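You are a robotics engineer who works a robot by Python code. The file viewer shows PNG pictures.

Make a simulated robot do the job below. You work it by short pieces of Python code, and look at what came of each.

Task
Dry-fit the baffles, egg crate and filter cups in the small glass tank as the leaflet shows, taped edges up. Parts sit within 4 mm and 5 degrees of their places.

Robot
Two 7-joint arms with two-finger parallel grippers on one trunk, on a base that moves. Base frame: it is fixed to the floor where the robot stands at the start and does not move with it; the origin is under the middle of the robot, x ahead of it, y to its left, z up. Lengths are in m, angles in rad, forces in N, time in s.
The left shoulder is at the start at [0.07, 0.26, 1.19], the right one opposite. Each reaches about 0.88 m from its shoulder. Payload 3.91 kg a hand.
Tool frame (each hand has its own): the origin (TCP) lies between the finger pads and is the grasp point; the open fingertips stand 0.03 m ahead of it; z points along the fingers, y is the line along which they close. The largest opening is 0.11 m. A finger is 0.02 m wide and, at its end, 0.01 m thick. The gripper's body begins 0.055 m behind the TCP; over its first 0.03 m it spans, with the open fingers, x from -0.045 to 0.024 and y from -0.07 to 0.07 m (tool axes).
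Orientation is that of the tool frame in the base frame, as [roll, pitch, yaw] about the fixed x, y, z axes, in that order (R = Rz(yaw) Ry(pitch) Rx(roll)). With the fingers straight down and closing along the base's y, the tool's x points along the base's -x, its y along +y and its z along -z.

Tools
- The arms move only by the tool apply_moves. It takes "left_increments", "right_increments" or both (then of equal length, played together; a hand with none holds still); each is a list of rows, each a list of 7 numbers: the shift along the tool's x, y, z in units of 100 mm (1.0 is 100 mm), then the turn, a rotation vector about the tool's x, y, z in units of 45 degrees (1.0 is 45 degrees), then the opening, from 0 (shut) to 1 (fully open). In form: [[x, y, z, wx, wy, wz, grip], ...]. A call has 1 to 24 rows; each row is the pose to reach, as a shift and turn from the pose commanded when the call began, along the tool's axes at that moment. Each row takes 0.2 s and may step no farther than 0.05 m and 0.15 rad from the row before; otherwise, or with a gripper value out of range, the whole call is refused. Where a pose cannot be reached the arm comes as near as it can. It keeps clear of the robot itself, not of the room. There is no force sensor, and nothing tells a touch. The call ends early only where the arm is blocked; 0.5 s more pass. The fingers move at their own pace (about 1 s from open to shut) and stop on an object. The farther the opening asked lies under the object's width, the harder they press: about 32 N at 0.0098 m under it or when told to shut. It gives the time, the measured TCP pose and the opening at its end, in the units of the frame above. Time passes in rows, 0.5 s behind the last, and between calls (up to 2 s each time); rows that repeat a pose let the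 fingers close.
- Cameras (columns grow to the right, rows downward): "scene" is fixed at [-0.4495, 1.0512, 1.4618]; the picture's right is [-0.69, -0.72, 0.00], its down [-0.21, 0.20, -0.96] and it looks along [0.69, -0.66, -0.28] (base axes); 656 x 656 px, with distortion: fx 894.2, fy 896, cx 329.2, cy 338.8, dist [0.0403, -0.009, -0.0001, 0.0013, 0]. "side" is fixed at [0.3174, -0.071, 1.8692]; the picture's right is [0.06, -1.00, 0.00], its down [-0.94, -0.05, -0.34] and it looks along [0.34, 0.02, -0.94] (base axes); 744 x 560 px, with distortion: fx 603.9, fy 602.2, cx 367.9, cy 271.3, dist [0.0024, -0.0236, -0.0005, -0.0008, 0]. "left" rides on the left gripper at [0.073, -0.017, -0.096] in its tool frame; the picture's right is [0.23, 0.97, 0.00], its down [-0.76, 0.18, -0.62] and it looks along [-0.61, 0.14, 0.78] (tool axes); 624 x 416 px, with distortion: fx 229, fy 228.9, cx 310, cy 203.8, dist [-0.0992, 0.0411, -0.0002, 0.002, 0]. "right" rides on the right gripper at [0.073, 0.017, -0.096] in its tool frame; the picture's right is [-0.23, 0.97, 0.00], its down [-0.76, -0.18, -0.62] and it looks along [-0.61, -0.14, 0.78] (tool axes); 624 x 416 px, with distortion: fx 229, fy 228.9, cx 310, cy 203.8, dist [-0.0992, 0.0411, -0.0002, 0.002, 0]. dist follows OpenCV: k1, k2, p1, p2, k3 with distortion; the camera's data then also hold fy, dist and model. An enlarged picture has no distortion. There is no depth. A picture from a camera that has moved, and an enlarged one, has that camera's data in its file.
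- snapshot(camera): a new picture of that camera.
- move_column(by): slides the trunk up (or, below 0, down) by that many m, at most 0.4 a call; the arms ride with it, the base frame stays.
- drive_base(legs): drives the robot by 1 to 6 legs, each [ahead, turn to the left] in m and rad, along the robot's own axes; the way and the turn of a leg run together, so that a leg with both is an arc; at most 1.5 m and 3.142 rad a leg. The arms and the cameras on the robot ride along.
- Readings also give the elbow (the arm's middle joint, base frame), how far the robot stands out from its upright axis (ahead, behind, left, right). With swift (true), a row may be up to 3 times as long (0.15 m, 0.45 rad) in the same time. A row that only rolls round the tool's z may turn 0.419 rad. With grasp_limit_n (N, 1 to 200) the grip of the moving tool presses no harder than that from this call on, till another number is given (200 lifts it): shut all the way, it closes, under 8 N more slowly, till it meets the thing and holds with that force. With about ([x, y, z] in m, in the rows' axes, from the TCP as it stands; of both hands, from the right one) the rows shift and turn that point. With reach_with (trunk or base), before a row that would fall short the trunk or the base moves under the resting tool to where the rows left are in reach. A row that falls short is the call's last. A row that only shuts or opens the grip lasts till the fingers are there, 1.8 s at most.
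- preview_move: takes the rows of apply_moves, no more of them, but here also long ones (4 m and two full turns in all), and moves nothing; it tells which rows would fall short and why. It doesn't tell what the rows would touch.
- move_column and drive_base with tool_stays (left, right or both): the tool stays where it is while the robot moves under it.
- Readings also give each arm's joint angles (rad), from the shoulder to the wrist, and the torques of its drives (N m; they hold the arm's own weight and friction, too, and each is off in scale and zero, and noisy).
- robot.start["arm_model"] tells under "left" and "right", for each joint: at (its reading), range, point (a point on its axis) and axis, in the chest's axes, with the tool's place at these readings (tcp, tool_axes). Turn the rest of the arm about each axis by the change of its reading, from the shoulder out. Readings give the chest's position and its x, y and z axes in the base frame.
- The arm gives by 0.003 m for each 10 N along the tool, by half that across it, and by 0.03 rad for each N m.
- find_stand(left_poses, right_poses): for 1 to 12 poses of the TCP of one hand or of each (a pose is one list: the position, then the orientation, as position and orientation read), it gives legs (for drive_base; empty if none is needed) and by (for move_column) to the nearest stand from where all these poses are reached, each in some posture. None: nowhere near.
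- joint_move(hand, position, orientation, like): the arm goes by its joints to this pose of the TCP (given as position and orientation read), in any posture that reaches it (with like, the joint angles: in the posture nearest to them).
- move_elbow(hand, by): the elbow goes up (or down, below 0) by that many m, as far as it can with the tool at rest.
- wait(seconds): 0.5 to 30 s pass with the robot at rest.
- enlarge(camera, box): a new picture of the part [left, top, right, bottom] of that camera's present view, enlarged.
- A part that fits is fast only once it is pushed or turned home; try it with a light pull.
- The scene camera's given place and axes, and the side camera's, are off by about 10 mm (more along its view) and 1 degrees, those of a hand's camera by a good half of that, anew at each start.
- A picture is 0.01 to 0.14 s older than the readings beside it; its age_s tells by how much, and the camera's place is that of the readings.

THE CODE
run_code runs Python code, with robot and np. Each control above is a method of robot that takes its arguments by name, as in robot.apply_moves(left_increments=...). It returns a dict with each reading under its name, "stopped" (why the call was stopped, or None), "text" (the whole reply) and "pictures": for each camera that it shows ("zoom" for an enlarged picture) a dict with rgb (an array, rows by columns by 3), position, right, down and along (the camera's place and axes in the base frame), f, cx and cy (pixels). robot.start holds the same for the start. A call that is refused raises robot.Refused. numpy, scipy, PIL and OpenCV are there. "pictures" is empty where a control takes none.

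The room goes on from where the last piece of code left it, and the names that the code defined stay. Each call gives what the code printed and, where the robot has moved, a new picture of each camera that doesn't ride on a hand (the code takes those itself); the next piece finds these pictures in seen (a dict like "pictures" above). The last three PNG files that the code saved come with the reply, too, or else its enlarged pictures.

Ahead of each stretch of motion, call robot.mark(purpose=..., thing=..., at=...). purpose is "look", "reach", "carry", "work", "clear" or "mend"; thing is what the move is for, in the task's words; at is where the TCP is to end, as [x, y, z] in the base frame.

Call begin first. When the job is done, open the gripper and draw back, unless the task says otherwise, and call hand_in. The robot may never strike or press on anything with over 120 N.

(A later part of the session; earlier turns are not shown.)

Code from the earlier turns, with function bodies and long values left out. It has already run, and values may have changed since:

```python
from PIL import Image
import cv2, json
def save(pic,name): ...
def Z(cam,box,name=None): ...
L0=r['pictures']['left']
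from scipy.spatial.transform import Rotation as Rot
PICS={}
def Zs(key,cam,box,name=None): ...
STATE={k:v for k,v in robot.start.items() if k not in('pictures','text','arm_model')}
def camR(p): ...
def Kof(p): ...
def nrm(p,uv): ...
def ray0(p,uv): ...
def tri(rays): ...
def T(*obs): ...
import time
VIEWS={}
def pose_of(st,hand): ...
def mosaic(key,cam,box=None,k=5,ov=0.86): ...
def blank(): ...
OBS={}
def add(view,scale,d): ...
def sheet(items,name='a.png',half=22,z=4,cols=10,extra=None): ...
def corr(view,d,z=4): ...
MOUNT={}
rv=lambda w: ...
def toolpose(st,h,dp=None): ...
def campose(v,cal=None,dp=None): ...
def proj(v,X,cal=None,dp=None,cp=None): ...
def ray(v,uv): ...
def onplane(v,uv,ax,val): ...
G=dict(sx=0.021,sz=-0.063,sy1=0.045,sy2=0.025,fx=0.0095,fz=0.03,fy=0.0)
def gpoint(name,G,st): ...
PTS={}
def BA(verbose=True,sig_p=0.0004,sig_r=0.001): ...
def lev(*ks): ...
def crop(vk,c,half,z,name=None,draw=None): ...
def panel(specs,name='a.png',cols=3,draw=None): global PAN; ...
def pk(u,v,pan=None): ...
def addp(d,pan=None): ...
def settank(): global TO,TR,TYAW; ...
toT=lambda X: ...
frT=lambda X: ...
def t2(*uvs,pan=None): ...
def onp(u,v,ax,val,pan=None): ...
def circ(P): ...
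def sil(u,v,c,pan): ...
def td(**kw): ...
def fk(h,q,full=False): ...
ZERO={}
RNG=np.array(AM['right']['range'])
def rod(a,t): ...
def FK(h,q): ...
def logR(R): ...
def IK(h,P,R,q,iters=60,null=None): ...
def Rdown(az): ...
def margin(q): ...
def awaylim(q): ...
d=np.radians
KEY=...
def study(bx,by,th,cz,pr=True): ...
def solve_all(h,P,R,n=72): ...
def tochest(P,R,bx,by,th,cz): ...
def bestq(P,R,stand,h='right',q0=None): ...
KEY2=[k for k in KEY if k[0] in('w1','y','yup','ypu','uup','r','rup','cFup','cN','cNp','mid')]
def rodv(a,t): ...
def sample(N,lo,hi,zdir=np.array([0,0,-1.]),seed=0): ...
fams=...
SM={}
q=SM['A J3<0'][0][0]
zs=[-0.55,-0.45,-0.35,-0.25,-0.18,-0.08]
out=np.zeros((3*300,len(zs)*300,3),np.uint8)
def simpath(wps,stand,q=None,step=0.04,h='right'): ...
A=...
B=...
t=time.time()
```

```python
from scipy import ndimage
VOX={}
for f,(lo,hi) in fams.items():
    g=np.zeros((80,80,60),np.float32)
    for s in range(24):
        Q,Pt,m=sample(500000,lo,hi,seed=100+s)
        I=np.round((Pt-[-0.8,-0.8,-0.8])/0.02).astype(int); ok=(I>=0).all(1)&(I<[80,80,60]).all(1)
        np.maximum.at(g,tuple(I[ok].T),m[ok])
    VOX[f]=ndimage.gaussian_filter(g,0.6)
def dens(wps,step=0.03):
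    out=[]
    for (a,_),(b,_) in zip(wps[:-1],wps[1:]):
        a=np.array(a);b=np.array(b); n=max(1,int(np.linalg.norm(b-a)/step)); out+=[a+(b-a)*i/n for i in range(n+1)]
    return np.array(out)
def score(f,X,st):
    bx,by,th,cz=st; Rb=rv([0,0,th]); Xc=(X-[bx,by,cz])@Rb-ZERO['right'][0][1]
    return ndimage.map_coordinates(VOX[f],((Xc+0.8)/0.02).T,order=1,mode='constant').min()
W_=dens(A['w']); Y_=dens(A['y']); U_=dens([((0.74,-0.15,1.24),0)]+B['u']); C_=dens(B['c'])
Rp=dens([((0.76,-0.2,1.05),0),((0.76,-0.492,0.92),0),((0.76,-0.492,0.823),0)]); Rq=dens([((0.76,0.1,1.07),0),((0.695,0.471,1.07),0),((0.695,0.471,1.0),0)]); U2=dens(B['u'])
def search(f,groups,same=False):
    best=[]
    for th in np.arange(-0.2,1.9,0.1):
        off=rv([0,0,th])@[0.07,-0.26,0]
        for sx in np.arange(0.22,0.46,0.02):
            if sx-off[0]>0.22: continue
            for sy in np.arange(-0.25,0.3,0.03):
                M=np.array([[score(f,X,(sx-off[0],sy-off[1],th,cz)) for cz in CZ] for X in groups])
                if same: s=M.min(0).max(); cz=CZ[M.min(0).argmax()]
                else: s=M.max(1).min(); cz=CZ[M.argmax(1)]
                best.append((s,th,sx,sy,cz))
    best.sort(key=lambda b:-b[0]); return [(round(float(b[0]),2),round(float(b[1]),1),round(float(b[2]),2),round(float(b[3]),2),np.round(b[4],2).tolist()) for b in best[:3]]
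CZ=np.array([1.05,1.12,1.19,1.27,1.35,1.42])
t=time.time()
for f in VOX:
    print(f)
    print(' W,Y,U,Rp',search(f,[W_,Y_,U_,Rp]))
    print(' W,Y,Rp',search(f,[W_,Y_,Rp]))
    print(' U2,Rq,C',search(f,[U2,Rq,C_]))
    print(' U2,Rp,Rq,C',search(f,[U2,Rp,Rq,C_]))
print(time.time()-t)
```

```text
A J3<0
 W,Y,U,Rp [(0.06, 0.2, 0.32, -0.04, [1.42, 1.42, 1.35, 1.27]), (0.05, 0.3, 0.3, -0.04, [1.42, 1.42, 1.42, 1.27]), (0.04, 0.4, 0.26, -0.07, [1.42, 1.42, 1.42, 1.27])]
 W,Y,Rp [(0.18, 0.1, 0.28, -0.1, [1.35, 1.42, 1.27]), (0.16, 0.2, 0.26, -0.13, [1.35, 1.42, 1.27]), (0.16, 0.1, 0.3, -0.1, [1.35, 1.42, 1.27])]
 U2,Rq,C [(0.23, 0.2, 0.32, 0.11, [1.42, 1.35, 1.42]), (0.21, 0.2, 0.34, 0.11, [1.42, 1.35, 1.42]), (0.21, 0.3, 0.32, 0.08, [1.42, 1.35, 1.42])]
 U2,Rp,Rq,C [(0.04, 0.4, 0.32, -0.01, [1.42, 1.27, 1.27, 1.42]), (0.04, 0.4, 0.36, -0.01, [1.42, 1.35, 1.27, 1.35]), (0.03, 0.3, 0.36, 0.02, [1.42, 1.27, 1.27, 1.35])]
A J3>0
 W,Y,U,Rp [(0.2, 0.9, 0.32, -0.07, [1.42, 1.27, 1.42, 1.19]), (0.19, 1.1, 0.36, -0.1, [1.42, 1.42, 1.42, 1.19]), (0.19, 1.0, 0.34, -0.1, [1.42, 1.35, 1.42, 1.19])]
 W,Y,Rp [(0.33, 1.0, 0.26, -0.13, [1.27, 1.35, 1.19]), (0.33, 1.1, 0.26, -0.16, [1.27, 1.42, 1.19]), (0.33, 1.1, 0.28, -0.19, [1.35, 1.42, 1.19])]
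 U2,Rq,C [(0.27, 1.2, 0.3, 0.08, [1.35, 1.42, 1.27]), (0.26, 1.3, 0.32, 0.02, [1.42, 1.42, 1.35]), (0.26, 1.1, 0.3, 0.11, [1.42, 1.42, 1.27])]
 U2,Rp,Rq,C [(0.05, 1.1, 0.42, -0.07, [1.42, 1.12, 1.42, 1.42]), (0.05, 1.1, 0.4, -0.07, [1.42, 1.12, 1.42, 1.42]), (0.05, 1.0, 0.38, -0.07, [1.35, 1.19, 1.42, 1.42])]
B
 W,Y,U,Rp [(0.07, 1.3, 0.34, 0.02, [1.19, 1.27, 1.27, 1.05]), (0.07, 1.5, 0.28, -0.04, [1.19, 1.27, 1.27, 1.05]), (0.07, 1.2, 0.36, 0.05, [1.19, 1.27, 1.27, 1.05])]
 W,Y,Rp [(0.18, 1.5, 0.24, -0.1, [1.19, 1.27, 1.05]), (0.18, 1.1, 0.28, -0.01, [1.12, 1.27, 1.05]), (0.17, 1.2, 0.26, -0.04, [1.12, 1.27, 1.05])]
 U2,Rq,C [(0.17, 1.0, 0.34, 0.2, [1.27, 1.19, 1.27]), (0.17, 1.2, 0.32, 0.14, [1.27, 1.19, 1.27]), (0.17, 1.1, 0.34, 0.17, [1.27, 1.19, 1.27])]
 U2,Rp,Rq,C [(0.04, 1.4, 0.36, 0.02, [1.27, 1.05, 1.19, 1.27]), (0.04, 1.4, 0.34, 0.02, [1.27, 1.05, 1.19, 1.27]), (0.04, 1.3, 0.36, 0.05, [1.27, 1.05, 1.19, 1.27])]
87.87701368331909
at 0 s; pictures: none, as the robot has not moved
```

```python
def chestpose(st): return np.array(st['chest position'],float),np.array(st['chest axes'],float).T
def ring(c,a,r,n=24):
    a=a/np.linalg.norm(a); u=np.cross(a,[0.3,0.5,0.81]); u/=np.linalg.norm(u); w=np.cross(a,u); t=np.linspace(0,2*np.pi,n+1)
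    return c+r*(np.cos(t)[:,None]*u+np.sin(t)[:,None]*w)
def boxw(lo,hi,p=np.zeros(3),R=np.eye(3)):
    x0,y0,z0=lo;x1,y1,z1=hi
    L=[[(x0,y0,z0),(x1,y0,z0),(x1,y1,z0),(x0,y1,z0),(x0,y0,z0),(x0,y0,z1),(x1,y0,z1),(x1,y1,z1),(x0,y1,z1),(x0,y0,z1)],[(x1,y0,z0),(x1,y0,z1)],[(x1,y1,z0),(x1,y1,z1)],[(x0,y1,z0),(x0,y1,z1)]]
    return [np.array(l)@R.T+p for l in L]
def armwire(h,q,c,Rb,w=0.11):
    P,R,pp,aa,_=FK(h,q); P=Rb@P+c; R=Rb@R; pp=pp@Rb.T+c; aa=aa@Rb.T; o=[]
    for s in(-1,0,1):
        o.append(ring(pp[5]+s*0.047*aa[5],aa[5],0.05)); o.append(ring(pp[4]+s*0.047*aa[4],aa[4],0.05)); o.append(ring(pp[3]+s*0.06*aa[3],aa[3],0.065))
    s=1 if h=='left' else -1
    o.append(ring(pp[5]+0.066*aa[5],aa[5],0.012))
    fd=np.cross(aa[4],aa[3]); fd*=np.sign(fd@(pp[3]-pp[4]))
    for t in(0.04,0.08,0.12,0.16): o.append(ring(pp[4]+t*fd,fd,0.05))
    for z in(-0.105,-0.125,-0.14): o.append(ring(P+z*R[:,2],R[:,2],0.042))
    o+=boxw((-0.025,-0.06,-0.102),(0.025,0.06,-0.055),P,R)
    for sg in(-1,1): o+=boxw((-0.01,sg*w/2,-0.055),(0.01,sg*(w/2+0.015),0.002),P,R)+boxw((-0.01,sg*w/2,0.002),(0.01,sg*(w/2+0.01),0.03),P,R)
    mp,mR=MOUNT[h]; mp=np.array([0.073,-0.017*s,-0.096])
    o+=boxw((-0.014,-0.014,-0.029),(0.014,0.014,-0.001),P+R@mp,R@mR)
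    return o
c,Rb=chestpose(STATE); wire=armwire('left',STATE['left_joint angles'],c,Rb)
ca=PICS['c_arm']; ca['key']='c_arm'; VIEWS['c_arm']=ca
panel([('S0',(1400,900),(450,500),1),('c_arm',(228,400),(180,250),2)],'a.png',draw=wire)
print(np.concatenate(boxw((-0.014,-0.014,-0.029),(0.014,0.014,-0.001),np.array([0.073,0.017,-0.096]),MOUNT['right'][1])).max(0))
```

```text
[ 0.1044  0.0373 -0.088 ]
at 0 s; pictures: a.png
```

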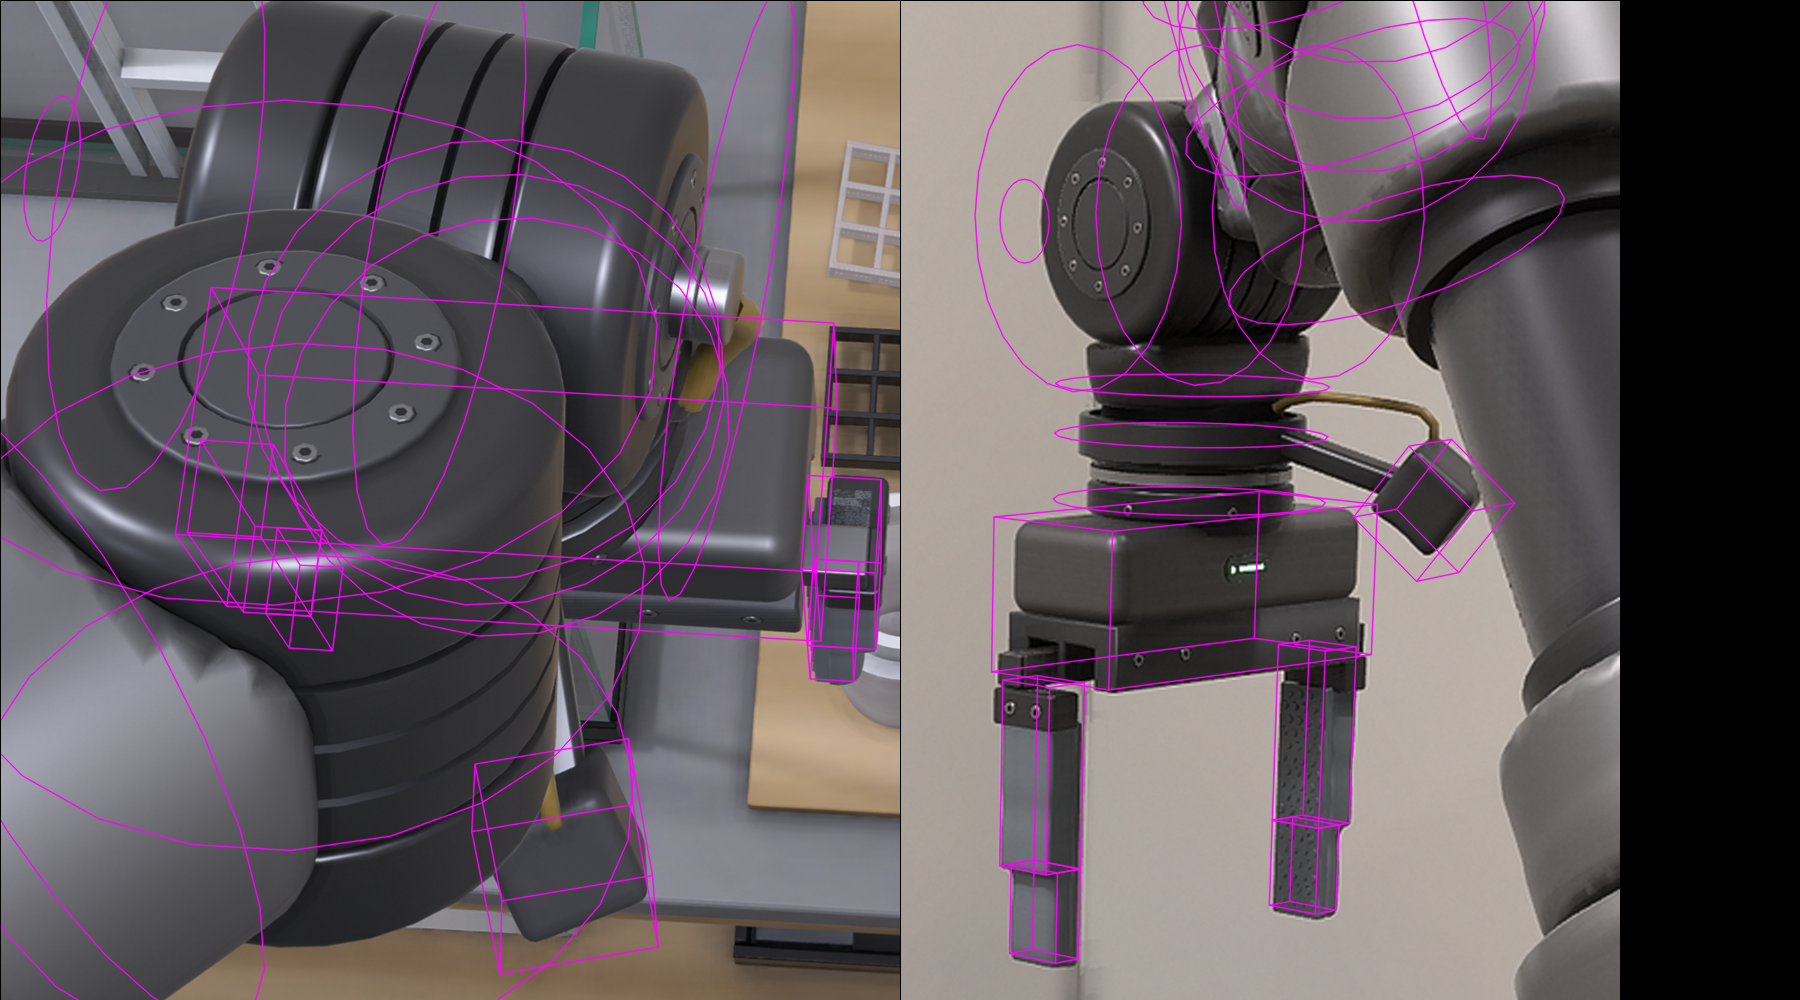

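```python
def armpts(h,q,c,Rb,w=0.07):
    P,R,pp,aa,_=FK(h,q); P=Rb@P+c; R=Rb@R; pp=pp@Rb.T+c; aa=aa@Rb.T; o={}
    o['j6']=np.concatenate([ring(pp[5]+s*0.036*aa[5],aa[5],0.039) for s in(-1,0,1)]+[ring(pp[5]-0.05*aa[5],aa[5],0.012)])
    o['j5']=np.concatenate([ring(pp[4]+s*0.036*aa[4],aa[4],0.039) for s in(-1,0,1)])
    fd=np.cross(aa[4],aa[3]); fd*=np.sign(fd@(pp[3]-pp[4]))
    o['fore']=np.concatenate([ring(pp[4]+t*fd,fd,0.042+0.06*t) for t in np.arange(0.03,0.24,0.015)])
    o['elb']=np.concatenate([ring(pp[3]+s*0.055*aa[3],aa[3],0.065) for s in(-1,0,1)])
    s=1 if h=='left' else -1
    o['cam']=np.concatenate(boxw((-0.013,-0.013,-0.026),(0.013,0.013,0),P+R@np.array([0.073,-0.017*s,-0.096]),R@MOUNT[h][1]))
    o['body']=np.concatenate(boxw((-0.045,-0.06,-0.102),(0.025,0.06,-0.055),P,R))
    return o
def boxd(X,lo,hi):
    lo=np.array(lo);hi=np.array(hi); q=np.maximum(lo-X,X-hi); return np.linalg.norm(np.maximum(q,0),axis=1)+np.minimum(q.max(1),0)
TB=[((0.105,-0.2405,0.776),(0.11,0.2405,1.018)),((-0.11,-0.2405,0.776),(-0.105,0.2405,1.018)),((-0.11,-0.2405,0.776),(0.11,-0.2355,1.018)),((-0.11,0.2355,0.776),(0.11,0.2405,1.018))]
for y in(-0.1221,-0.0459,0.1227): TB+=[((0.097,y-0.0092,0.789),(0.105,y+0.0092,1.0025)),((-0.105,y-0.0092,0.789),(-0.097,y+0.0092,1.0025))]
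TB+=[((0.0935,-0.113,0.874),(0.105,-0.055,0.882)),((-0.105,-0.113,0.874),(-0.0935,-0.055,0.882))]
OTHER={'green':((0.629,-0.298,0.786),(0.838,-0.291,0.938)),'blue':((0.629,-0.358,0.786),(0.838,-0.351,0.992)),'yellow':((0.629,-0.418,0.786),(0.838,-0.411,0.957)),'cupN':((0.583,-0.09,0.786),(0.648,-0.025,0.907)),'cupF':((0.801,-0.251,0.786),(0.867,-0.186,0.907)),'wall':((-1,-1,0),(2,-0.65,3))}
def clear(q,c,Rb,h='right'):
    o=armpts(h,q,c,Rb); best=(9,)
    for k,X in o.items():
        Xt=toT(X); m=min(boxd(Xt,*b).min() for b in TB)
        if m<best[0]: best=(round(float(m),3),k,'tank')
        for n,b in OTHER.items():
            m=boxd(X,*b).min()
            if m<best[0]: best=(round(float(m),3),k,n)
    return best
def simA(wps,stand,q=None,step=0.04,gain=0.5,pr=True):
    for k,(P1,a1) in enumerate(wps):
        P1=np.array(P1)
        if k==0:
            P0,a0=P1,a1
            if q is None: q,e=IK('right',*tochest(P1,Rdown(d(a1)),*stand),[2.2,0.6,1.9,1.8,0.7,0.3,0.5],60,awaylim)
        n=max(1,int(np.linalg.norm(P1-P0)/step)); wm=9
        for i in range(1,n+1):
            q,e=IK('right',*tochest(P0+(P1-P0)*i/n,Rdown(d(a0+(a1-a0)*i/n)),*stand),q,14,lambda q:gain*awaylim(q)); wm=min(wm,margin(q).min()-30*e)
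        if pr: print(P1,a1,np.round(q,2),'m %.2f'%wm,clear(q,np.array([stand[0],stand[1],stand[3]]),rv([0,0,stand[2]])))
        P0,a0=P1,a1
    return q
def stand_of(sx,sy,th,cz):
    off=rv([0,0,th])@[0.07,-0.26,0]; return (sx-off[0],sy-off[1],th,cz)
st1=stand_of(0.30,-0.085,0.92,1.35); print(st1)
q=simA([((0.66,-0.166,1.12),-90)]+A['w']+A['y']+B['u'],st1)
```

```text
(np.float64(0.050736167825502415), np.float64(0.016821127324754673), 0.92, 1.35)
[ 0.66  -0.166  1.12 ] -90 [2.23 0.46 1.83 2.2  0.79 0.17 1.42] m 0.32 (0.229, 'body', 'tank')
[ 0.603 -0.166  0.95 ] -90 [ 1.76  0.67  2.29  2.17  0.76 -0.3   1.41] m 0.28 (0.104, 'body', 'cupN')
[ 0.603 -0.166  0.818] -90 [ 1.27  0.56  2.54  1.82  0.83 -0.43  1.71] m 0.03 (0.034, 'body', 'cupN')
[ 0.61  -0.166  0.96 ] -90 [ 1.65  0.57  2.17  2.17  0.98 -0.28  1.43] m 0.16 (0.114, 'body', 'cupN')
[ 0.68 -0.06  1.07] -45 [1.98 0.25 2.04 2.12 0.89 0.07 0.98] m 0.33 (0.112, 'body', 'tank')
[0.68  0.165 1.07 ] 0 [ 1.92 -0.17  2.2   1.82  0.94  0.21  0.89] m 0.23 (0.116, 'body', 'tank')
[0.68  0.165 0.82 ] 0 [ 1.31 -0.11  2.17  1.3   0.9  -0.1   1.26] m 0.24 (0.012, 'cam', 'tank')
[0.68  0.165 1.07 ] 0 [ 1.89 -0.19  2.15  1.81  1.    0.19  0.91] m 0.21 (0.116, 'body', 'tank')
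[ 0.75 -0.05  1.07] -70 [1.98 0.32 2.07 1.84 0.87 0.22 1.58] m 0.31 (0.112, 'body', 'tank')
[ 0.785 -0.076  0.95 ] -94 [1.67 0.48 2.23 1.52 0.87 0.12 2.12] m 0.33 (0.074, 'body', 'tank')
[ 0.785 -0.076  0.826] -94 [ 1.28  0.48  2.32  1.17  0.91 -0.02  2.39] m 0.25 (0.039, 'cam', 'cupF')
[ 0.76 -0.06  1.07] -70 [1.92 0.33 2.   1.79 0.98 0.21 1.61] m 0.37 (0.116, 'body', 'tank')
[0.68  0.203 1.07 ] 0 [ 1.9  -0.21  2.2   1.71  0.98  0.24  1.02] m 0.19 (0.116, 'body', 'tank')
[0.68  0.203 0.91 ] 0 [ 1.52 -0.18  2.19  1.46  0.94  0.02  1.19] m 0.19 (0.019, 'cam', 'tank')
[0.68  0.203 1.07 ] 0 [ 1.88 -0.23  2.16  1.71  1.02  0.23  1.03] m 0.17 (0.116, 'body', 'tank')
[ 0.734 -0.415  1.06 ] 0 [ 2.3   1.12  1.62  1.38  0.9   0.42 -0.15] m 0.23 (0.123, 'body', 'blue')
[ 0.734 -0.415  0.957] 0 [ 2.14  1.29  2.01  1.28  0.62  0.39 -0.24] m 0.55 (0.02, 'body', 'blue')
[ 0.734 -0.415  1.19 ] 0 [ 2.57  0.94  1.29  1.4   1.04  0.61 -0.1 ] m 0.39 (0.175, 'body', 'wall')
[ 0.73 -0.1   1.21] 0 [2.32 0.27 1.82 1.95 0.85 0.5  0.18] m 0.47 (0.262, 'body', 'tank')
[0.696 0.165 1.21 ] 0 [ 2.24 -0.14  2.2   1.79  0.93  0.54  0.88] m 0.26 (0.253, 'body', 'tank')
[0.696 0.165 0.978] 0 [ 1.7  -0.12  2.21  1.64  0.94  0.09  0.98] m 0.26 (0.052, 'cam', 'tank')
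[0.696 0.165 1.07 ] 0 [ 1.89 -0.15  2.16  1.75  0.99  0.22  0.92] m 0.25 (0.12, 'body', 'tank')
[ 0.733 -0.294  1.06 ] 0 [ 2.12  0.84  1.82  1.7   0.86  0.27 -0.11] m 0.31 (0.123, 'body', 'blue')
[ 0.733 -0.294  0.947] 0 [ 1.86  1.    2.21  1.56  0.68  0.17 -0.09] m 0.36 (0.01, 'body', 'blue')
[ 0.733 -0.294  1.1  ] 0 [ 2.23  0.79  1.72  1.73  0.86  0.34 -0.12] m 0.55 (0.163, 'body', 'blue')
[ 0.73 -0.1   1.2 ] 0 [2.31 0.28 1.85 1.96 0.83 0.47 0.17] m 0.56 (0.252, 'body', 'tank')
[0.696 0.241 1.2  ] 0 [ 2.16 -0.18  2.26  1.57  1.    0.58  1.13] m 0.22 (0.244, 'body', 'tank')
[0.696 0.241 0.95 ] 0 [ 1.6  -0.18  2.19  1.36  0.97  0.14  1.27] m 0.20 (0.027, 'cam', 'tank')
[0.696 0.241 1.07 ] 0 [ 1.85 -0.21  2.17  1.53  1.04  0.29  1.18] m 0.19 (0.123, 'body', 'tank')
[ 0.734 -0.355  1.06 ] 0 [ 2.2   0.98  1.73  1.56  0.87  0.34 -0.15] m 0.22 (0.135, 'body', 'blue')
[ 0.734 -0.355  0.99 ] 0 [ 2.07  1.09  1.97  1.49  0.73  0.29 -0.17] m 0.59 (0.077, 'body', 'blue')
[ 0.734 -0.355  1.13 ] 0 [ 2.36  0.89  1.55  1.6   0.92  0.45 -0.15] m 0.54 (0.201, 'body', 'blue')
[ 0.74 -0.15  1.24] 0 [2.39 0.34 1.71 1.87 0.88 0.59 0.11] m 0.56 (0.309, 'body', 'tank')
[0.76 0.1  1.24] 0 [2.28 0.06 2.13 1.64 0.91 0.67 0.76] m 0.43 (0.277, 'body', 'tank')
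[0.695 0.41  1.24 ] 0 [2.   0.01 2.57 0.67 1.07 1.16 1.77] m -2.41 (0.287, 'body', 'tank')
[0.695 0.41  0.995] 0 [ 1.56 -0.03  2.56  0.56  0.88  0.79  1.67] m -0.85 (0.061, 'body', 'tank')
[0.695 0.41  1.07 ] 0 [ 1.72 -0.07  2.5   0.68  1.01  0.78  1.71] m 0.07 (0.119, 'body', 'tank')
at 0 s; pictures: none, as the robot has not moved
```

```python
for st in[(0.031,0.015,0.97,1.29),(0.0,0.0,0.97,1.29)]:
    q=None;ms=[]
    wps=[((0.66,-0.166,1.12),-90)]+A['w']+A['y']
    import io,contextlib
    f=io.StringIO()
    with contextlib.redirect_stdout(f): simA(wps,st)
    L=f.getvalue().splitlines(); print(st,[l.split(' m ')[1][:5] for l in L]); print(L[2]);print(L[6]);print(L[10]);print(L[16]);print(L[27])
st1=(0.031,0.015,0.97,1.29)
qa=np.array(STATE['right_joint angles']); qb=simA([((0.62,-0.166,1.10),-90)],st1)
for s in np.linspace(0,1,11):
    q=qa+(qb-qa)*s; P,R,pp,aa,_=FK('right',q); Rb=rv([0,0,st1[2]]); c=np.array([st1[0],st1[1],st1[3]])
    print(round(s,1),Rb@P+c,np.round(Rb@R[:,2],2),np.round(Rb@pp[3]+c,2),clear(q,c,Rb))
```

```text
(0.031, 0.015, 0.97, 1.29) ['0.38 ', '0.28 ', '0.08 ', '0.25 ', '0.30 ', '0.32 ', '0.33 ', '0.30 ', '0.39 ', '0.38 ', '0.24 ', '0.37 ', '0.28 ', '0.29 ', '0.27 ', '0.32 ', '0.53 ', '0.15 ', '0.28 ', '0.35 ', '0.35 ', '0.34 ', '0.40 ', '0.61 ', '0.57 ', '0.55 ', '0.31 ', '0.30 ', '0.28 ', '0.32 ', '0.66 ', '0.44 ', '0.46 ']
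[ 0.603 -0.166  0.818] -90 [ 1.54  0.76  2.49  1.95  0.72 -0.32  1.53] m 0.08 (0.034, 'body', 'cupN')
[0.68  0.165 0.82 ] 0 [ 1.45 -0.04  2.19  1.45  0.93 -0.05  1.11] m 0.33 (0.012, 'cam', 'tank')
[ 0.785 -0.076  0.826] -94 [1.47 0.59 2.32 1.29 0.87 0.09 2.23] m 0.24 (0.039, 'cam', 'cupF')
[ 0.734 -0.415  0.957] 0 [ 2.34  1.26  1.67  1.24  0.81  0.45 -0.13] m 0.53 (0.02, 'body', 'blue')
[0.696 0.241 0.95 ] 0 [ 1.74 -0.1   2.21  1.45  0.97  0.24  1.17] m 0.30 (0.027, 'cam', 'tank')
(0.0, 0.0, 0.97, 1.29) ['0.48 ', '0.37 ', '0.13 ', '0.29 ', '0.40 ', '0.37 ', '0.37 ', '0.36 ', '0.44 ', '0.35 ', '0.21 ', '0.35 ', '0.34 ', '0.35 ', '0.33 ', '0.37 ', '0.55 ', '0.15 ', '0.29 ', '0.37 ', '0.37 ', '0.40 ', '0.44 ', '0.55 ', '0.58 ', '0.55 ', '0.26 ', '0.30 ', '0.36 ', '0.38 ', '0.68 ', '0.44 ', '0.46 ']
[ 0.603 -0.166  0.818] -90 [ 1.52  0.68  2.43  1.87  0.77 -0.26  1.66] m 0.13 (0.034, 'body', 'cupN')
[0.68  0.165 0.82 ] 0 [1.43 0.02 2.18 1.28 0.95 0.03 1.19] m 0.37 (0.012, 'cam', 'tank')
[ 0.785 -0.076  0.826] -94 [1.45 0.62 2.35 1.12 0.88 0.19 2.33] m 0.21 (0.039, 'cam', 'cupF')
[ 0.734 -0.415  0.957] 0 [ 2.3   1.26  1.77  1.15  0.77  0.52 -0.07] m 0.55 (0.02, 'body', 'blue')
[0.696 0.241 0.95 ] 0 [ 1.7  -0.02  2.2   1.25  1.01  0.31  1.26] m 0.30 (0.027, 'cam', 'tank')
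[ 0.62  -0.166  1.1  ] -90 [2.32 0.44 1.65 2.28 0.81 0.24 1.32] m 0.23 (0.216, 'body', 'tank')
0.0 [0.6539 0.126  1.2371] [ 0. -0. -1.] [ 0.57 -0.11  1.54] (0.274, 'body', 'tank')
0.1 [0.6312 0.1778 1.35  ] [ 0.01  0.53 -0.85] [ 0.56 -0.2   1.52] (0.362, 'body', 'tank')
0.2 [0.5812 0.1722 1.4984] [-0.06  0.9  -0.44] [ 0.56 -0.27  1.46] (0.302, 'elb', 'wall')
0.3 [0.5047 0.0865 1.6357] [-0.23  0.97  0.08] [ 0.57 -0.3   1.4 ] (0.265, 'elb', 'wall')
0.4 [ 0.4168 -0.0694  1.7084] [-0.47  0.73  0.5 ] [ 0.59 -0.3   1.33] (0.272, 'elb', 'wall')
0.5 [ 0.3443 -0.2536  1.6813] [-0.71  0.27  0.65] [ 0.62 -0.26  1.28] (0.222, 'elb', 'blue')
0.6 [ 0.3149 -0.4078  1.5566] [-0.86 -0.22  0.46] [ 0.64 -0.2   1.27] (0.183, 'body', 'wall')
0.7 [ 0.3441 -0.4811  1.3759] [-0.84 -0.55  0.03] [ 0.66 -0.12  1.29] (0.141, 'body', 'wall')
0.8 [ 0.4255 -0.4512  1.204 ] [-0.64 -0.6  -0.48] [ 0.66 -0.06  1.34] (0.181, 'body', 'wall')
0.9 [ 0.5308 -0.3321  1.1015] [-0.32 -0.39 -0.86] [ 0.63 -0.01  1.42] (0.138, 'body', 'blue')
1.0 [ 0.62  -0.166  1.1  ] [-0.  0. -1.] [0.58 0.02 1.51] (0.216, 'body', 'tank')
at 0 s; pictures: none, as the robot has not moved
```

```python
def simB(wps,stand,q=None,step=0.04,gain=0.5,pr=False):
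    ms=[];j2=[]
    def nul(q):
        g=gain*awaylim(q); g[1]+=min(0.1,0.004/max(q[1]-1.55,0.05)**2); return g
    for k,(P1,a1) in enumerate(wps):
        P1=np.array(P1)
        if k==0:
            P0,a0=P1,a1
            if q is None: q,e=IK('right',*tochest(P1,Rdown(d(a1)),*stand),[-0.3,2.2,-0.8,1.8,-0.3,0.3,0.5],60,nul)
        n=max(1,int(np.linalg.norm(P1-P0)/step)); wm=9
        for i in range(1,n+1):
            q,e=IK('right',*tochest(P0+(P1-P0)*i/n,Rdown(d(a0+(a1-a0)*i/n)),*stand),q,14,nul); wm=min(wm,margin(q).min()-30*e)
        if pr: print(P1,a1,np.round(q,2),'m %.2f'%wm,clear(q,np.array([stand[0],stand[1],stand[3]]),rv([0,0,stand[2]])))
        ms.append(wm); j2.append(q[1]); P0,a0=P1,a1
    return np.array(ms),np.array(j2)
for th in(1.1,1.3,1.45):
  for b in((0,0),(-0.03,-0.06)):
    for cz in(1.1,1.17):
        m,j2=simB(A['w'],(*b,th,cz)); print('W',th,b,cz,np.round(m,2),round(j2.min(),2))
    for cz in(1.17,1.25):
        m,j2=simB(A['y'],(*b,th,cz)); print('Y',th,b,cz,round(m.min(),2),m.argmin(),round(j2.min(),2))
```

```text
W 1.1 (0, 0) 1.1 [ 0.08  0.19  0.09  0.06  0.01  0.08  0.07  0.11  0.24  0.46  0.13 -0.25  0.04] 1.98
W 1.1 (0, 0) 1.17 [0.23 0.29 0.22 0.2  0.15 0.09 0.2  0.26 0.38 0.58 0.25 0.07 0.13] 1.85
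Y 1.1 (0, 0) 1.17 -1.65 12 2.15
Y 1.1 (0, 0) 1.25 -0.27 12 2.02
W 1.1 (-0.03, -0.06) 1.1 [ 0.23  0.33  0.23  0.11 -0.57  0.02 -0.33  0.03  0.24  0.44  0.13 -1.27 -0.37] 2.02
W 1.1 (-0.03, -0.06) 1.17 [ 0.33  0.35  0.34  0.27  0.04 -0.46  0.07  0.14  0.38  0.29  0.26 -0.4   0.01] 1.92
Y 1.1 (-0.03, -0.06) 1.17 -3.93 12 2.11
Y 1.1 (-0.03, -0.06) 1.25 -1.98 12 1.98
W 1.3 (0, 0) 1.1 [-0.71  0.07 -0.65 -2.95 -6.3  -2.19  0.13  0.1   0.18  0.4   0.08  0.04  0.13] 2.03
W 1.3 (0, 0) 1.17 [ 0.12  0.24  0.12 -1.28 -0.83  0.22  0.27  0.22  0.29  0.51  0.18  0.18  0.29] 1.9
Y 1.3 (0, 0) 1.17 -1.31 18 2.15
Y 1.3 (0, 0) 1.25 -0.46 18 2.04
W 1.3 (-0.03, -0.06) 1.1 [ 0.    0.1  -0.08 -0.11  0.02  0.13  0.12  0.15  0.25  0.47  0.14 -0.02  0.07] 1.96
W 1.3 (-0.03, -0.06) 1.17 [0.15 0.27 0.14 0.07 0.11 0.22 0.26 0.3  0.37 0.59 0.24 0.14 0.21] 1.82
Y 1.3 (-0.03, -0.06) 1.17 -1.12 12 2.2
Y 1.3 (-0.03, -0.06) 1.25 0.03 18 2.1
W 1.45 (0, 0) 1.1 [-0.02  0.1   0.01 -0.96 -4.26 -3.92 -0.19  0.01  0.1   0.3   0.01 -0.32  0.12] 2.14
W 1.45 (0, 0) 1.17 [ 0.13  0.2   0.16 -0.51 -2.05  0.05  0.19  0.12  0.19  0.4   0.1   0.08  0.25] 1.95
Y 1.45 (0, 0) 1.17 -1.89 4 2.1
Y 1.45 (0, 0) 1.25 -0.76 18 1.98
W 1.45 (-0.03, -0.06) 1.1 [-0.21  0.09 -0.04 -1.73 -3.77 -2.4   0.1   0.12  0.2   0.4   0.1   0.04  0.12] 2.03
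W 1.45 (-0.03, -0.06) 1.17 [ 0.15  0.27  0.16 -0.52 -0.82  0.11  0.25  0.23  0.3   0.51  0.2   0.18  0.28] 1.9
Y 1.45 (-0.03, -0.06) 1.17 -0.74 11 2.14
Y 1.45 (-0.03, -0.06) 1.25 0.02 18 2.01
at 0 s; pictures: none, as the robot has not moved
```

```python
from scipy.optimize import minimize
st1=(0.0,0.0,1.0,1.29); Rb1=rv([0,0,st1[2]]); c1=np.array([0,0,st1[3]])
qa=np.array(STATE['right_joint angles']); qb=simA([((0.62,-0.166,1.08),-90)],st1)
def seginfo(q0,q1,n=12):
    Ps=[];Rs=[];Es=[]
    for s in np.linspace(0,1,n+1):
        P,R,pp,aa,_=FK('right',q0+(q1-q0)*s); Ps.append(Rb1@P+c1); Rs.append(R); Es.append(Rb1@pp[3]+c1)
    Ps=np.array(Ps); u=Ps[-1]-Ps[0]; t=np.clip((Ps-Ps[0])@u/(u@u+1e-9),0,1); dev=np.linalg.norm(Ps-Ps[0]-t[:,None]*u,axis=1).max()
    sink=min(Ps[0,2],Ps[-1,2])-Ps[:,2].min(); L=np.linalg.norm(np.diff(Ps,axis=0),axis=1).sum(); rot=sum(np.linalg.norm(logR(a@b.T)) for a,b in zip(Rs[:-1],Rs[1:]))
    return dev,sink,L,rot,Ps,np.array(Es)
def cost(qm):
    c=0
    for a,b in((qa,qm),(qm,qb)):
        dev,sink,L,rot,Ps,Es=seginfo(a,b,8)
        c+=L+0.08*rot+0.05*np.abs(b-a).max()+20*max(0,dev-0.16)+20*max(0,sink-0.03)+20*max(0,1.075-Ps[:,2].min())
        c+=20*max(0,0.13-min(boxd(toT(Es),*bb).min() for bb in TB[:4]))
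    return c+20*np.maximum(0,0.15-margin(qm)).sum()+5*max(0,0.15-qm[1])
res=[]
rg=np.random.default_rng(0)
for k in range(5):
    x0=np.array([0.6,0.8,0.3,2.0,0,0,1.8])+rg.normal(0,0.35,7)
    s=minimize(cost,x0,method='Powell',options=dict(maxfev=1500,xtol=0.02,ftol=0.005)); res.append((s.fun,s.x)); print(round(s.fun,2),np.round(s.x,2))
qm=min(res,key=lambda r:r[0])[1]
for a,b in((qa,qm),(qm,qb)):
    dev,sink,L,rot,Ps,Es=seginfo(a,b,8); print(dev,sink,L,rot)
    for s,P,E in zip(np.linspace(0,1,9),Ps,Es): print(np.round(P,2),np.round(Rb1@FK('right',a+(b-a)*s)[1][:,2],2),np.round(E,2),clear(a+(b-a)*s,c1,Rb1))
```

```text
[ 0.62  -0.166  1.08 ] -90 [2.28 0.49 1.72 2.19 0.81 0.23 1.42] m 0.33 (0.203, 'cam', 'blue')
1.92 [ 1.75  0.15  0.88  1.85 -0.17  1.51  1.46]
1.94 [ 1.93  0.15  0.91  2.17 -0.47  1.71  1.78]
1.9 [ 1.68  0.16  1.03  2.23 -0.47  1.47  1.65]
1.89 [1.28 0.15 0.76 2.25 0.32 1.68 1.89]
1.93 [ 1.73  0.15  0.93  1.82 -0.18  1.57  1.47]
0.16000002003868546 0.0 0.5716546641179743 4.6786095198752795
[0.62 0.13 1.24] [ 0. -0. -1.] [ 0.54 -0.11  1.54] (0.274, 'body', 'tank')
[0.58 0.15 1.28] [-0.26  0.41 -0.88] [ 0.56 -0.2   1.49] (0.286, 'body', 'tank')
[0.54 0.15 1.36] [-0.49  0.67 -0.56] [ 0.57 -0.26  1.4 ] (0.314, 'elb', 'wall')
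[0.5  0.11 1.43] [-0.7   0.68 -0.19] [ 0.59 -0.27  1.3 ] (0.24, 'elb', 'blue')
[0.46 0.04 1.48] [-0.87  0.49  0.08] [ 0.6  -0.22  1.21] (0.193, 'elb', 'blue')
[ 0.43 -0.03  1.48] [-0.97  0.19  0.17] [ 0.6  -0.14  1.15] (0.158, 'elb', 'tank')
[ 0.42 -0.09  1.45] [-0.99 -0.08  0.08] [ 0.6  -0.03  1.13] (0.058, 'elb', 'tank')
[ 0.42 -0.1   1.41] [-0.97 -0.24 -0.1 ] [0.57 0.08 1.15] (0.05, 'elb', 'tank')
[ 0.41 -0.08  1.37] [-0.91 -0.29 -0.29] [0.52 0.18 1.2 ] (0.114, 'elb', 'tank')
0.16157340275441615 0.0 0.5339893542749727 2.490918207213916
[ 0.41 -0.08  1.37] [-0.91 -0.29 -0.29] [0.52 0.18 1.2 ] (0.114, 'elb', 'tank')
[ 0.42 -0.14  1.37] [-0.9  -0.35 -0.26] [0.53 0.17 1.25] (0.153, 'elb', 'tank')
[ 0.43 -0.2   1.36] [-0.86 -0.42 -0.28] [0.55 0.16 1.29] (0.197, 'elb', 'tank')
[ 0.45 -0.24  1.32] [-0.79 -0.49 -0.37] [0.56 0.14 1.33] (0.243, 'elb', 'tank')
[ 0.47 -0.27  1.27] [-0.69 -0.52 -0.51] [0.56 0.12 1.37] (0.283, 'body', 'blue')
[ 0.5  -0.28  1.21] [-0.55 -0.49 -0.67] [0.57 0.1  1.41] (0.234, 'body', 'blue')
[ 0.54 -0.27  1.15] [-0.39 -0.39 -0.83] [0.57 0.07 1.44] (0.21, 'body', 'blue')
[ 0.58 -0.23  1.11] [-0.2  -0.22 -0.95] [0.57 0.04 1.47] (0.194, 'body', 'blue')
[ 0.62 -0.17  1.08] [-0.  0. -1.] [0.56 0.01 1.49] (0.203, 'cam', 'blue')
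at 0 s; pictures: none, as the robot has not moved
```

```python
def rowto(p0,R0,P,R,g):
    return [*(R0.T@(np.asarray(P)-p0)/0.1),*(Rot.from_matrix(R0.T@R).as_rotvec()/(np.pi/4)),g]
def prev(wps,stand,g=0.6):
    c,Rb=chestpose(STATE); p0,R0=pose_of(STATE,'right'); rows=[]
    for P,az in wps:
        Pc,Rc=tochest(P,Rdown(d(az)) if np.isscalar(az) else az,*stand); rows.append([float(x) for x in rowto(p0,R0,Rb@Pc+c,Rb@Rc,g)])
    try: r=robot.preview_move(right_increments=rows)
    except robot.Refused as e: return 'REFUSED '+str(e)
    return r['text']
t=time.time()
print(prev([((0.62,-0.166,1.08),-90)]+A['w'],(0,0,1.25,1.19)),time.time()-t)
print(prev([((0.68,-0.1,1.15),-90)]+A['y'][1:10],(0,0,1.25,1.3)),time.time()-t)
print(prev([((0.68,-0.1,1.15),-90)]+A['y'][8:],(0,0,1.25,1.3)),time.time()-t)
```

```text
every row is in reach 0.6363780498504639
every row is in reach 1.1160156726837158
every row is in reach 1.887380599975586
at 0 s; pictures: scene, side
```

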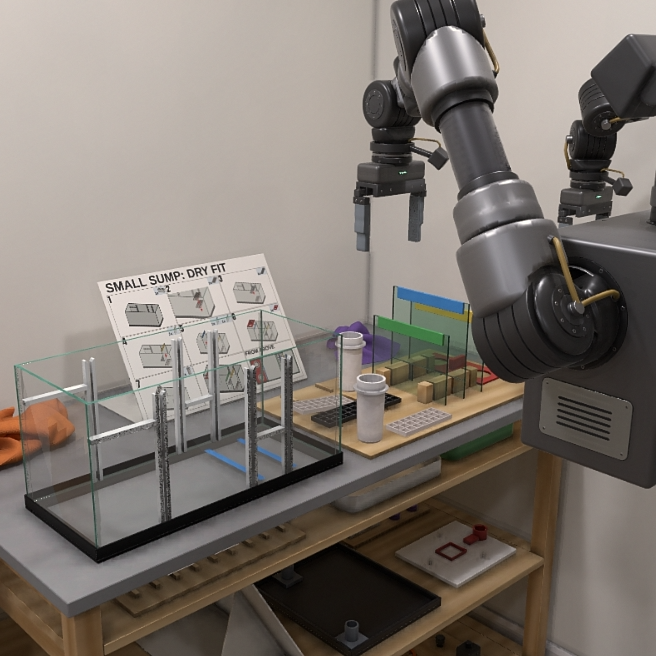

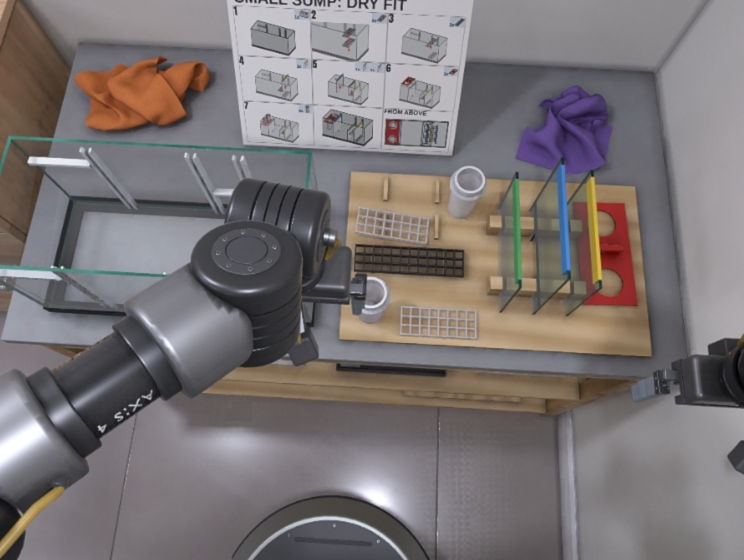

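```python
def ok(wps,st):
    s=prev(wps,st); return s.startswith('every row'),s
WA=[((0.62,-0.166,1.08),-90)]+A['w']; YA=[((0.68,-0.1,1.15),-90)]+A['y'][1:10]; YB=[((0.68,-0.1,1.15),-90)]+A['y'][8:]
t=time.time(); ex=[]
for th in(1.05,1.15,1.25,1.35,1.45):
    s=''
    for cz in(1.13,1.19,1.25,1.3,1.35):
        r=[ok(w,(0,0,th,cz)) for w in(WA,YA,YB)]; s+=f' {cz}:'+''.join('+' if a else '-' for a,_ in r); ex+=[b for a,b in r if not a]
    print(th,s)
print(time.time()-t); print(ex[0][:700]); print(ex[-1][:700])
```

```text
1.05  1.13:+-- 1.19:++- 1.25:-++ 1.3:-+- 1.35:-+-
1.15  1.13:+-- 1.19:+++ 1.25:-++ 1.3:-++ 1.35:-+-
1.25  1.13:-+- 1.19:+++ 1.25:+++ 1.3:-++ 1.35:-+-
1.35  1.13:--- 1.19:-++ 1.25:+++ 1.3:+++ 1.35:--+
1.45  1.13:--- 1.19:--- 1.25:--+ 1.3:--+ 1.35:+-+
62.001954078674316
right hand would fall short: row 6 (row 6: joint 2, 5 at its end (1 is at the shoulder); short by 0.101 m and 0.0 rad; another posture of the arm reaches the last pose; with reach_with the robot looks for a place from which the rows are in reach)
right hand would fall short: row 3, 4 (row 3: joint 3 at its end (1 is at the shoulder); short by 0.092 m and 0.0 rad; another posture of the arm reaches the last pose; with reach_with the robot looks for a place from which the rows are in reach)
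at 0 s; pictures: scene, side
```

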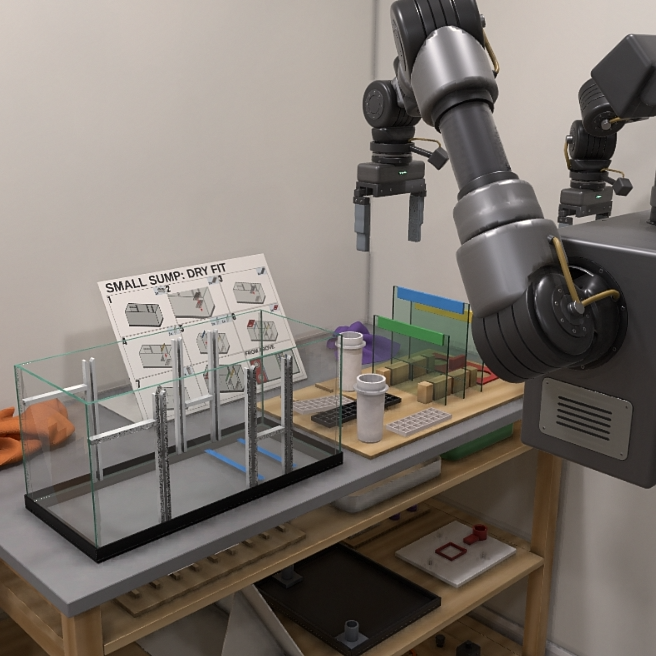

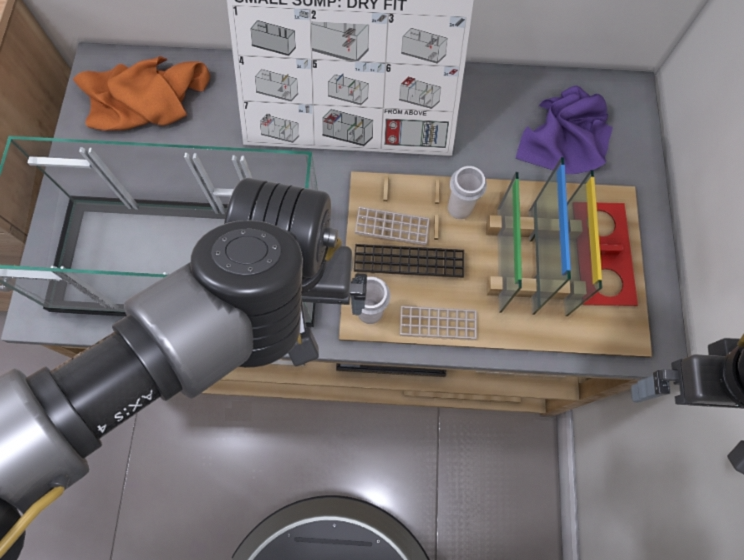

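```python
LOG=[]
def upd(r,pr=True):
    global STATE
    STATE={k:v for k,v in r.items() if k not in('pictures','text','arm_model')}
    LOG.append(STATE)
    if pr:
        p,R=pose_of(STATE,'right')
        print('t',STATE['time_s'],'stopped',r['stopped'],'p',p,'az %.2f'%np.degrees(np.arctan2(R[1,0],R[0,0])),'z',R[:,2],'w',STATE['right_width'],'q',STATE['right_joint angles'],'base',STATE['robot x, y, heading'],STATE['chest position'])
    return r
robot.mark(purpose='reach',thing='white egg crate (turn the base so that parts and tank are in reach)',at=[0.567,0.279,1.137])
r=upd(robot.drive_base(legs=[[0.0,1.25]])); print(r['text'])
```

```text
t 3.9 stopped None p [0.5776 0.2589 1.1379] az -110.35 z [ 0.0006 -0.0002 -1.    ] w 0.11 q [-0.386, 2.384, 0.394, 1.89, -1.173, 0.653, 2.351] base [-0.0023, -0.0031, 1.214] [0.0004, 0.0003, 1.1894]
time_s: 3.9
left_position: [0.1637, 0.4848, 1.209]
left_orientation: [-3.14, 0.0, -1.928]
left_width: 0.1099
left_joint angles: [2.585, -0.141, -2.384, 1.459, -0.644, 1.093, -3.004]
left_joint torques: [17.73, 7.61, 2.14, -6.79, 0.09, 0.15, 0.26]
left_elbow: [-0.0722, 0.3325, 1.4959]
right_position: [0.5776, 0.2589, 1.1379]
right_orientation: [-3.141, 0.0, -1.926]
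right_width: 0.11
right_joint angles: [-0.386, 2.384, 0.394, 1.89, -1.173, 0.653, 2.351]
right_joint torques: [17.43, 6.96, 8.3, -2.81, 0.2, 0.25, -0.03]
right_elbow: [0.5498, 0.0115, 1.443]
trunk travel left (down, up): [-0.7, 0.24]
robot x, y, heading: [-0.0023, -0.0031, 1.214]
stands out: [0.558, 0.284, 0.325, 0.595]
chest position: [0.0004, 0.0003, 1.1894]
chest axes: [[0.3482, 0.9374, -0.0003], [-0.9374, 0.3482, -0.0001], [0.0, 0.0003, 1.0]]
at 4 s; pictures: scene, side
```

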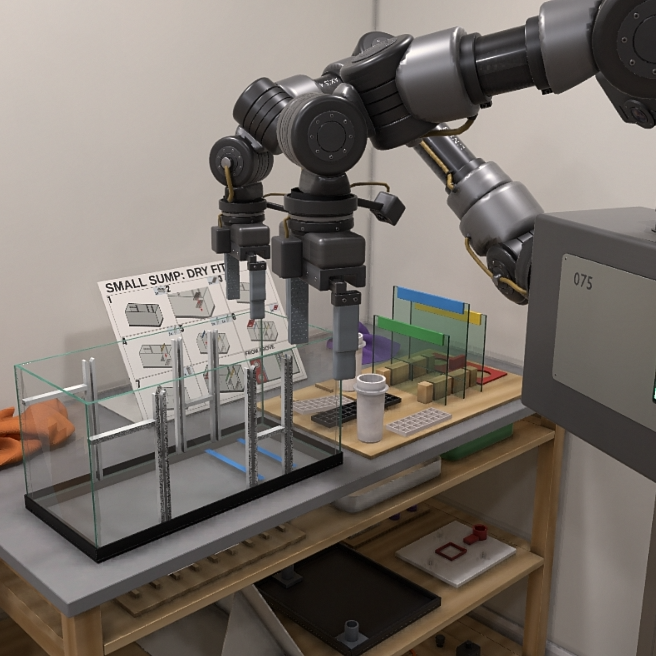

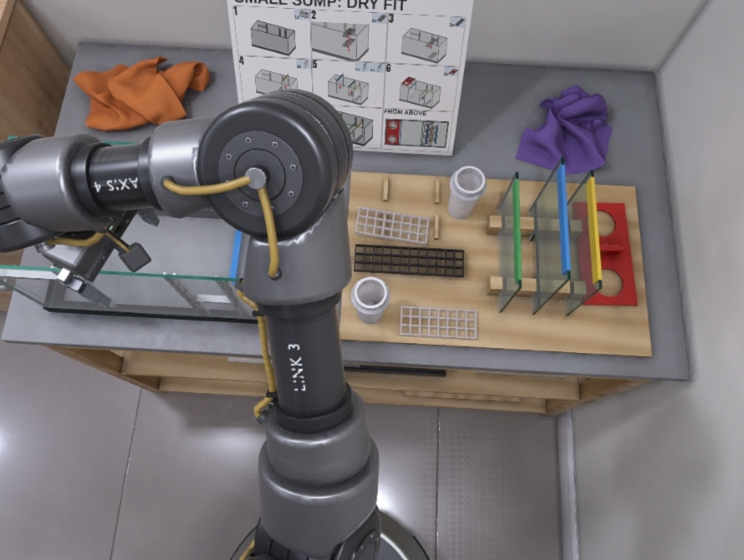

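```python
def mountcheck(v):
    p,R=pose_of(v['state'],v['cam']); return R.T@(np.array(v['position'])-p), logR(MOUNT[v['cam']][1].T@R.T@camR(v))
v=mosaic('R1','right',[0,0,624,300],k=4,ov=0.8); print(v['rgb'].shape,mountcheck(v))
def show(vk,name='a.png',scale=0.6,draw=None,pts=None):
    V=VIEWS[vk]; h,w=V['rgb'].shape[:2]
    im=cv2.resize(V['rgb'],None,fx=scale,fy=scale,interpolation=cv2.INTER_AREA)
    for seg in (draw or []):
        q=(proj(V,np.atleast_2d(seg))+0.5)*scale-0.5; cv2.polylines(im,[np.round(q*16).astype(np.int32)],False,(255,0,255),1,cv2.LINE_AA,4)
    for k in (pts or []):
        q=(proj(V,PTS[k])*scale).astype(int); cv2.circle(im,tuple(q.tolist()),4,(255,0,255),1)
    Image.fromarray(im).save(name)
show('R1',pts=[k for k in PTS if k[0] in 'tcp'])
```

```text
(1283, 2624, 3) (array([ 0.0745,  0.0179, -0.0952]), array([-0.0004,  0.0001, -0.0005]))
at 4 s; pictures: a.png
```

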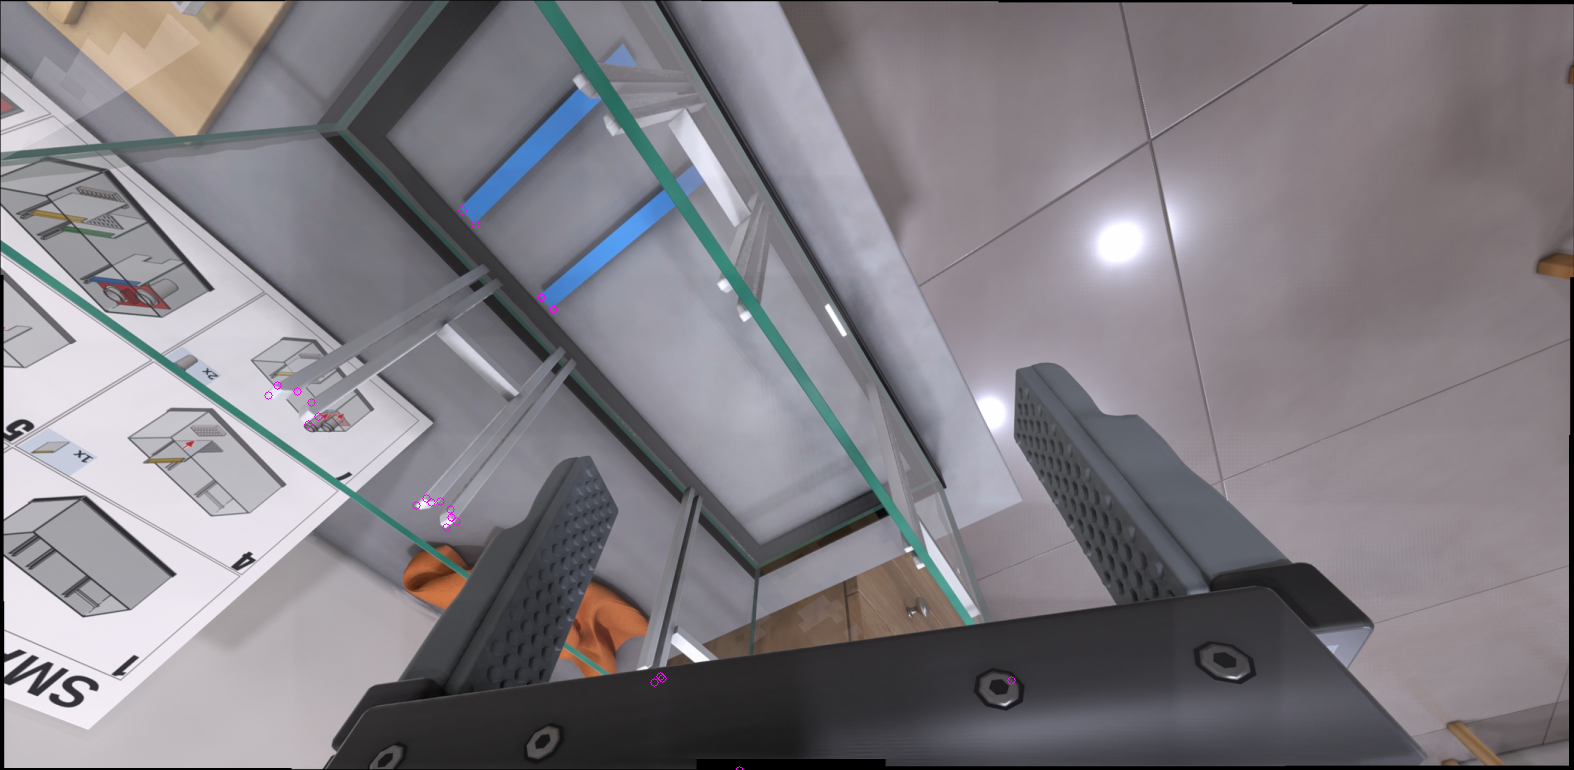

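```python
L1=robot.snapshot(camera='left')['pictures']['left']
for a,b in((VIEWS['R0'],VIEWS['R1']),(L0,L1)):
    pa,pb=np.array(a['position']),np.array(b['position']); print(pa,pb,np.hypot(*pa[:2]),np.hypot(*pb[:2]),np.arctan2(pb[1],pb[0])-np.arctan2(pa[1],pa[0]),logR(camR(b)@camR(a).T))
def predsheet(vk,keys,name='a.png',extra={},half=20,z=4,cols=12):
    global PEND
    V=VIEWS[vk]; PEND={}
    for k in keys:
        if k[1]=='_':
            h,q=gpoint(k,G,V['state']); p,R=toolpose(V['state'],h); X=p+R@q
        else: X=PTS[k] if k in PTS else extra[k]
        uv=proj(V,X); h_,w_=V['rgb'].shape[:2]
        if 0<uv[0]<w_ and 0<uv[1]<h_ and (X-campose(V)[0])@campose(V)[1][:,2]>0: PEND[k]=uv
    sheet([(vk,k,uv) for k,uv in PEND.items()],name,half,z,cols); PEND['_v']=(vk,z)
def accept(dd):
    vk,z=PEND['_v']
    for k,o in dd.items(): OBS[(vk,k)]=PEND[k]+np.array(o)/z
predsheet('R1',['bFL','lBL','p1FR','p1FL','p2FR','p2FL','p1NR','cG_Ln','cG_Lf','cG_Rn','cG_Rf','cG_Li','cG_Ri','cY_Ln','cY_Lf','cY_Rn','cY_Rf','R_s1p','R_s2p','R_s2m'],extra={'p1NR':onplane('L0',OBS[('L0','p1NR')],2,0.789)},cols=10)
```

```text
[ 0.3701 -0.4357  1.2336] [0.5349 0.1953 1.2331] 0.5716716715038449 0.5694384075560763 1.2167051147112136 [-0.0011 -0.0012  1.2166]
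[ 0.4396 -0.0034  1.3048] [0.1549 0.4106 1.3051] 0.4396131481200261 0.43884663608144475 1.2177862123047911 [ 0.0016 -0.0005  1.2153]
at 4 s; pictures: a.png
```

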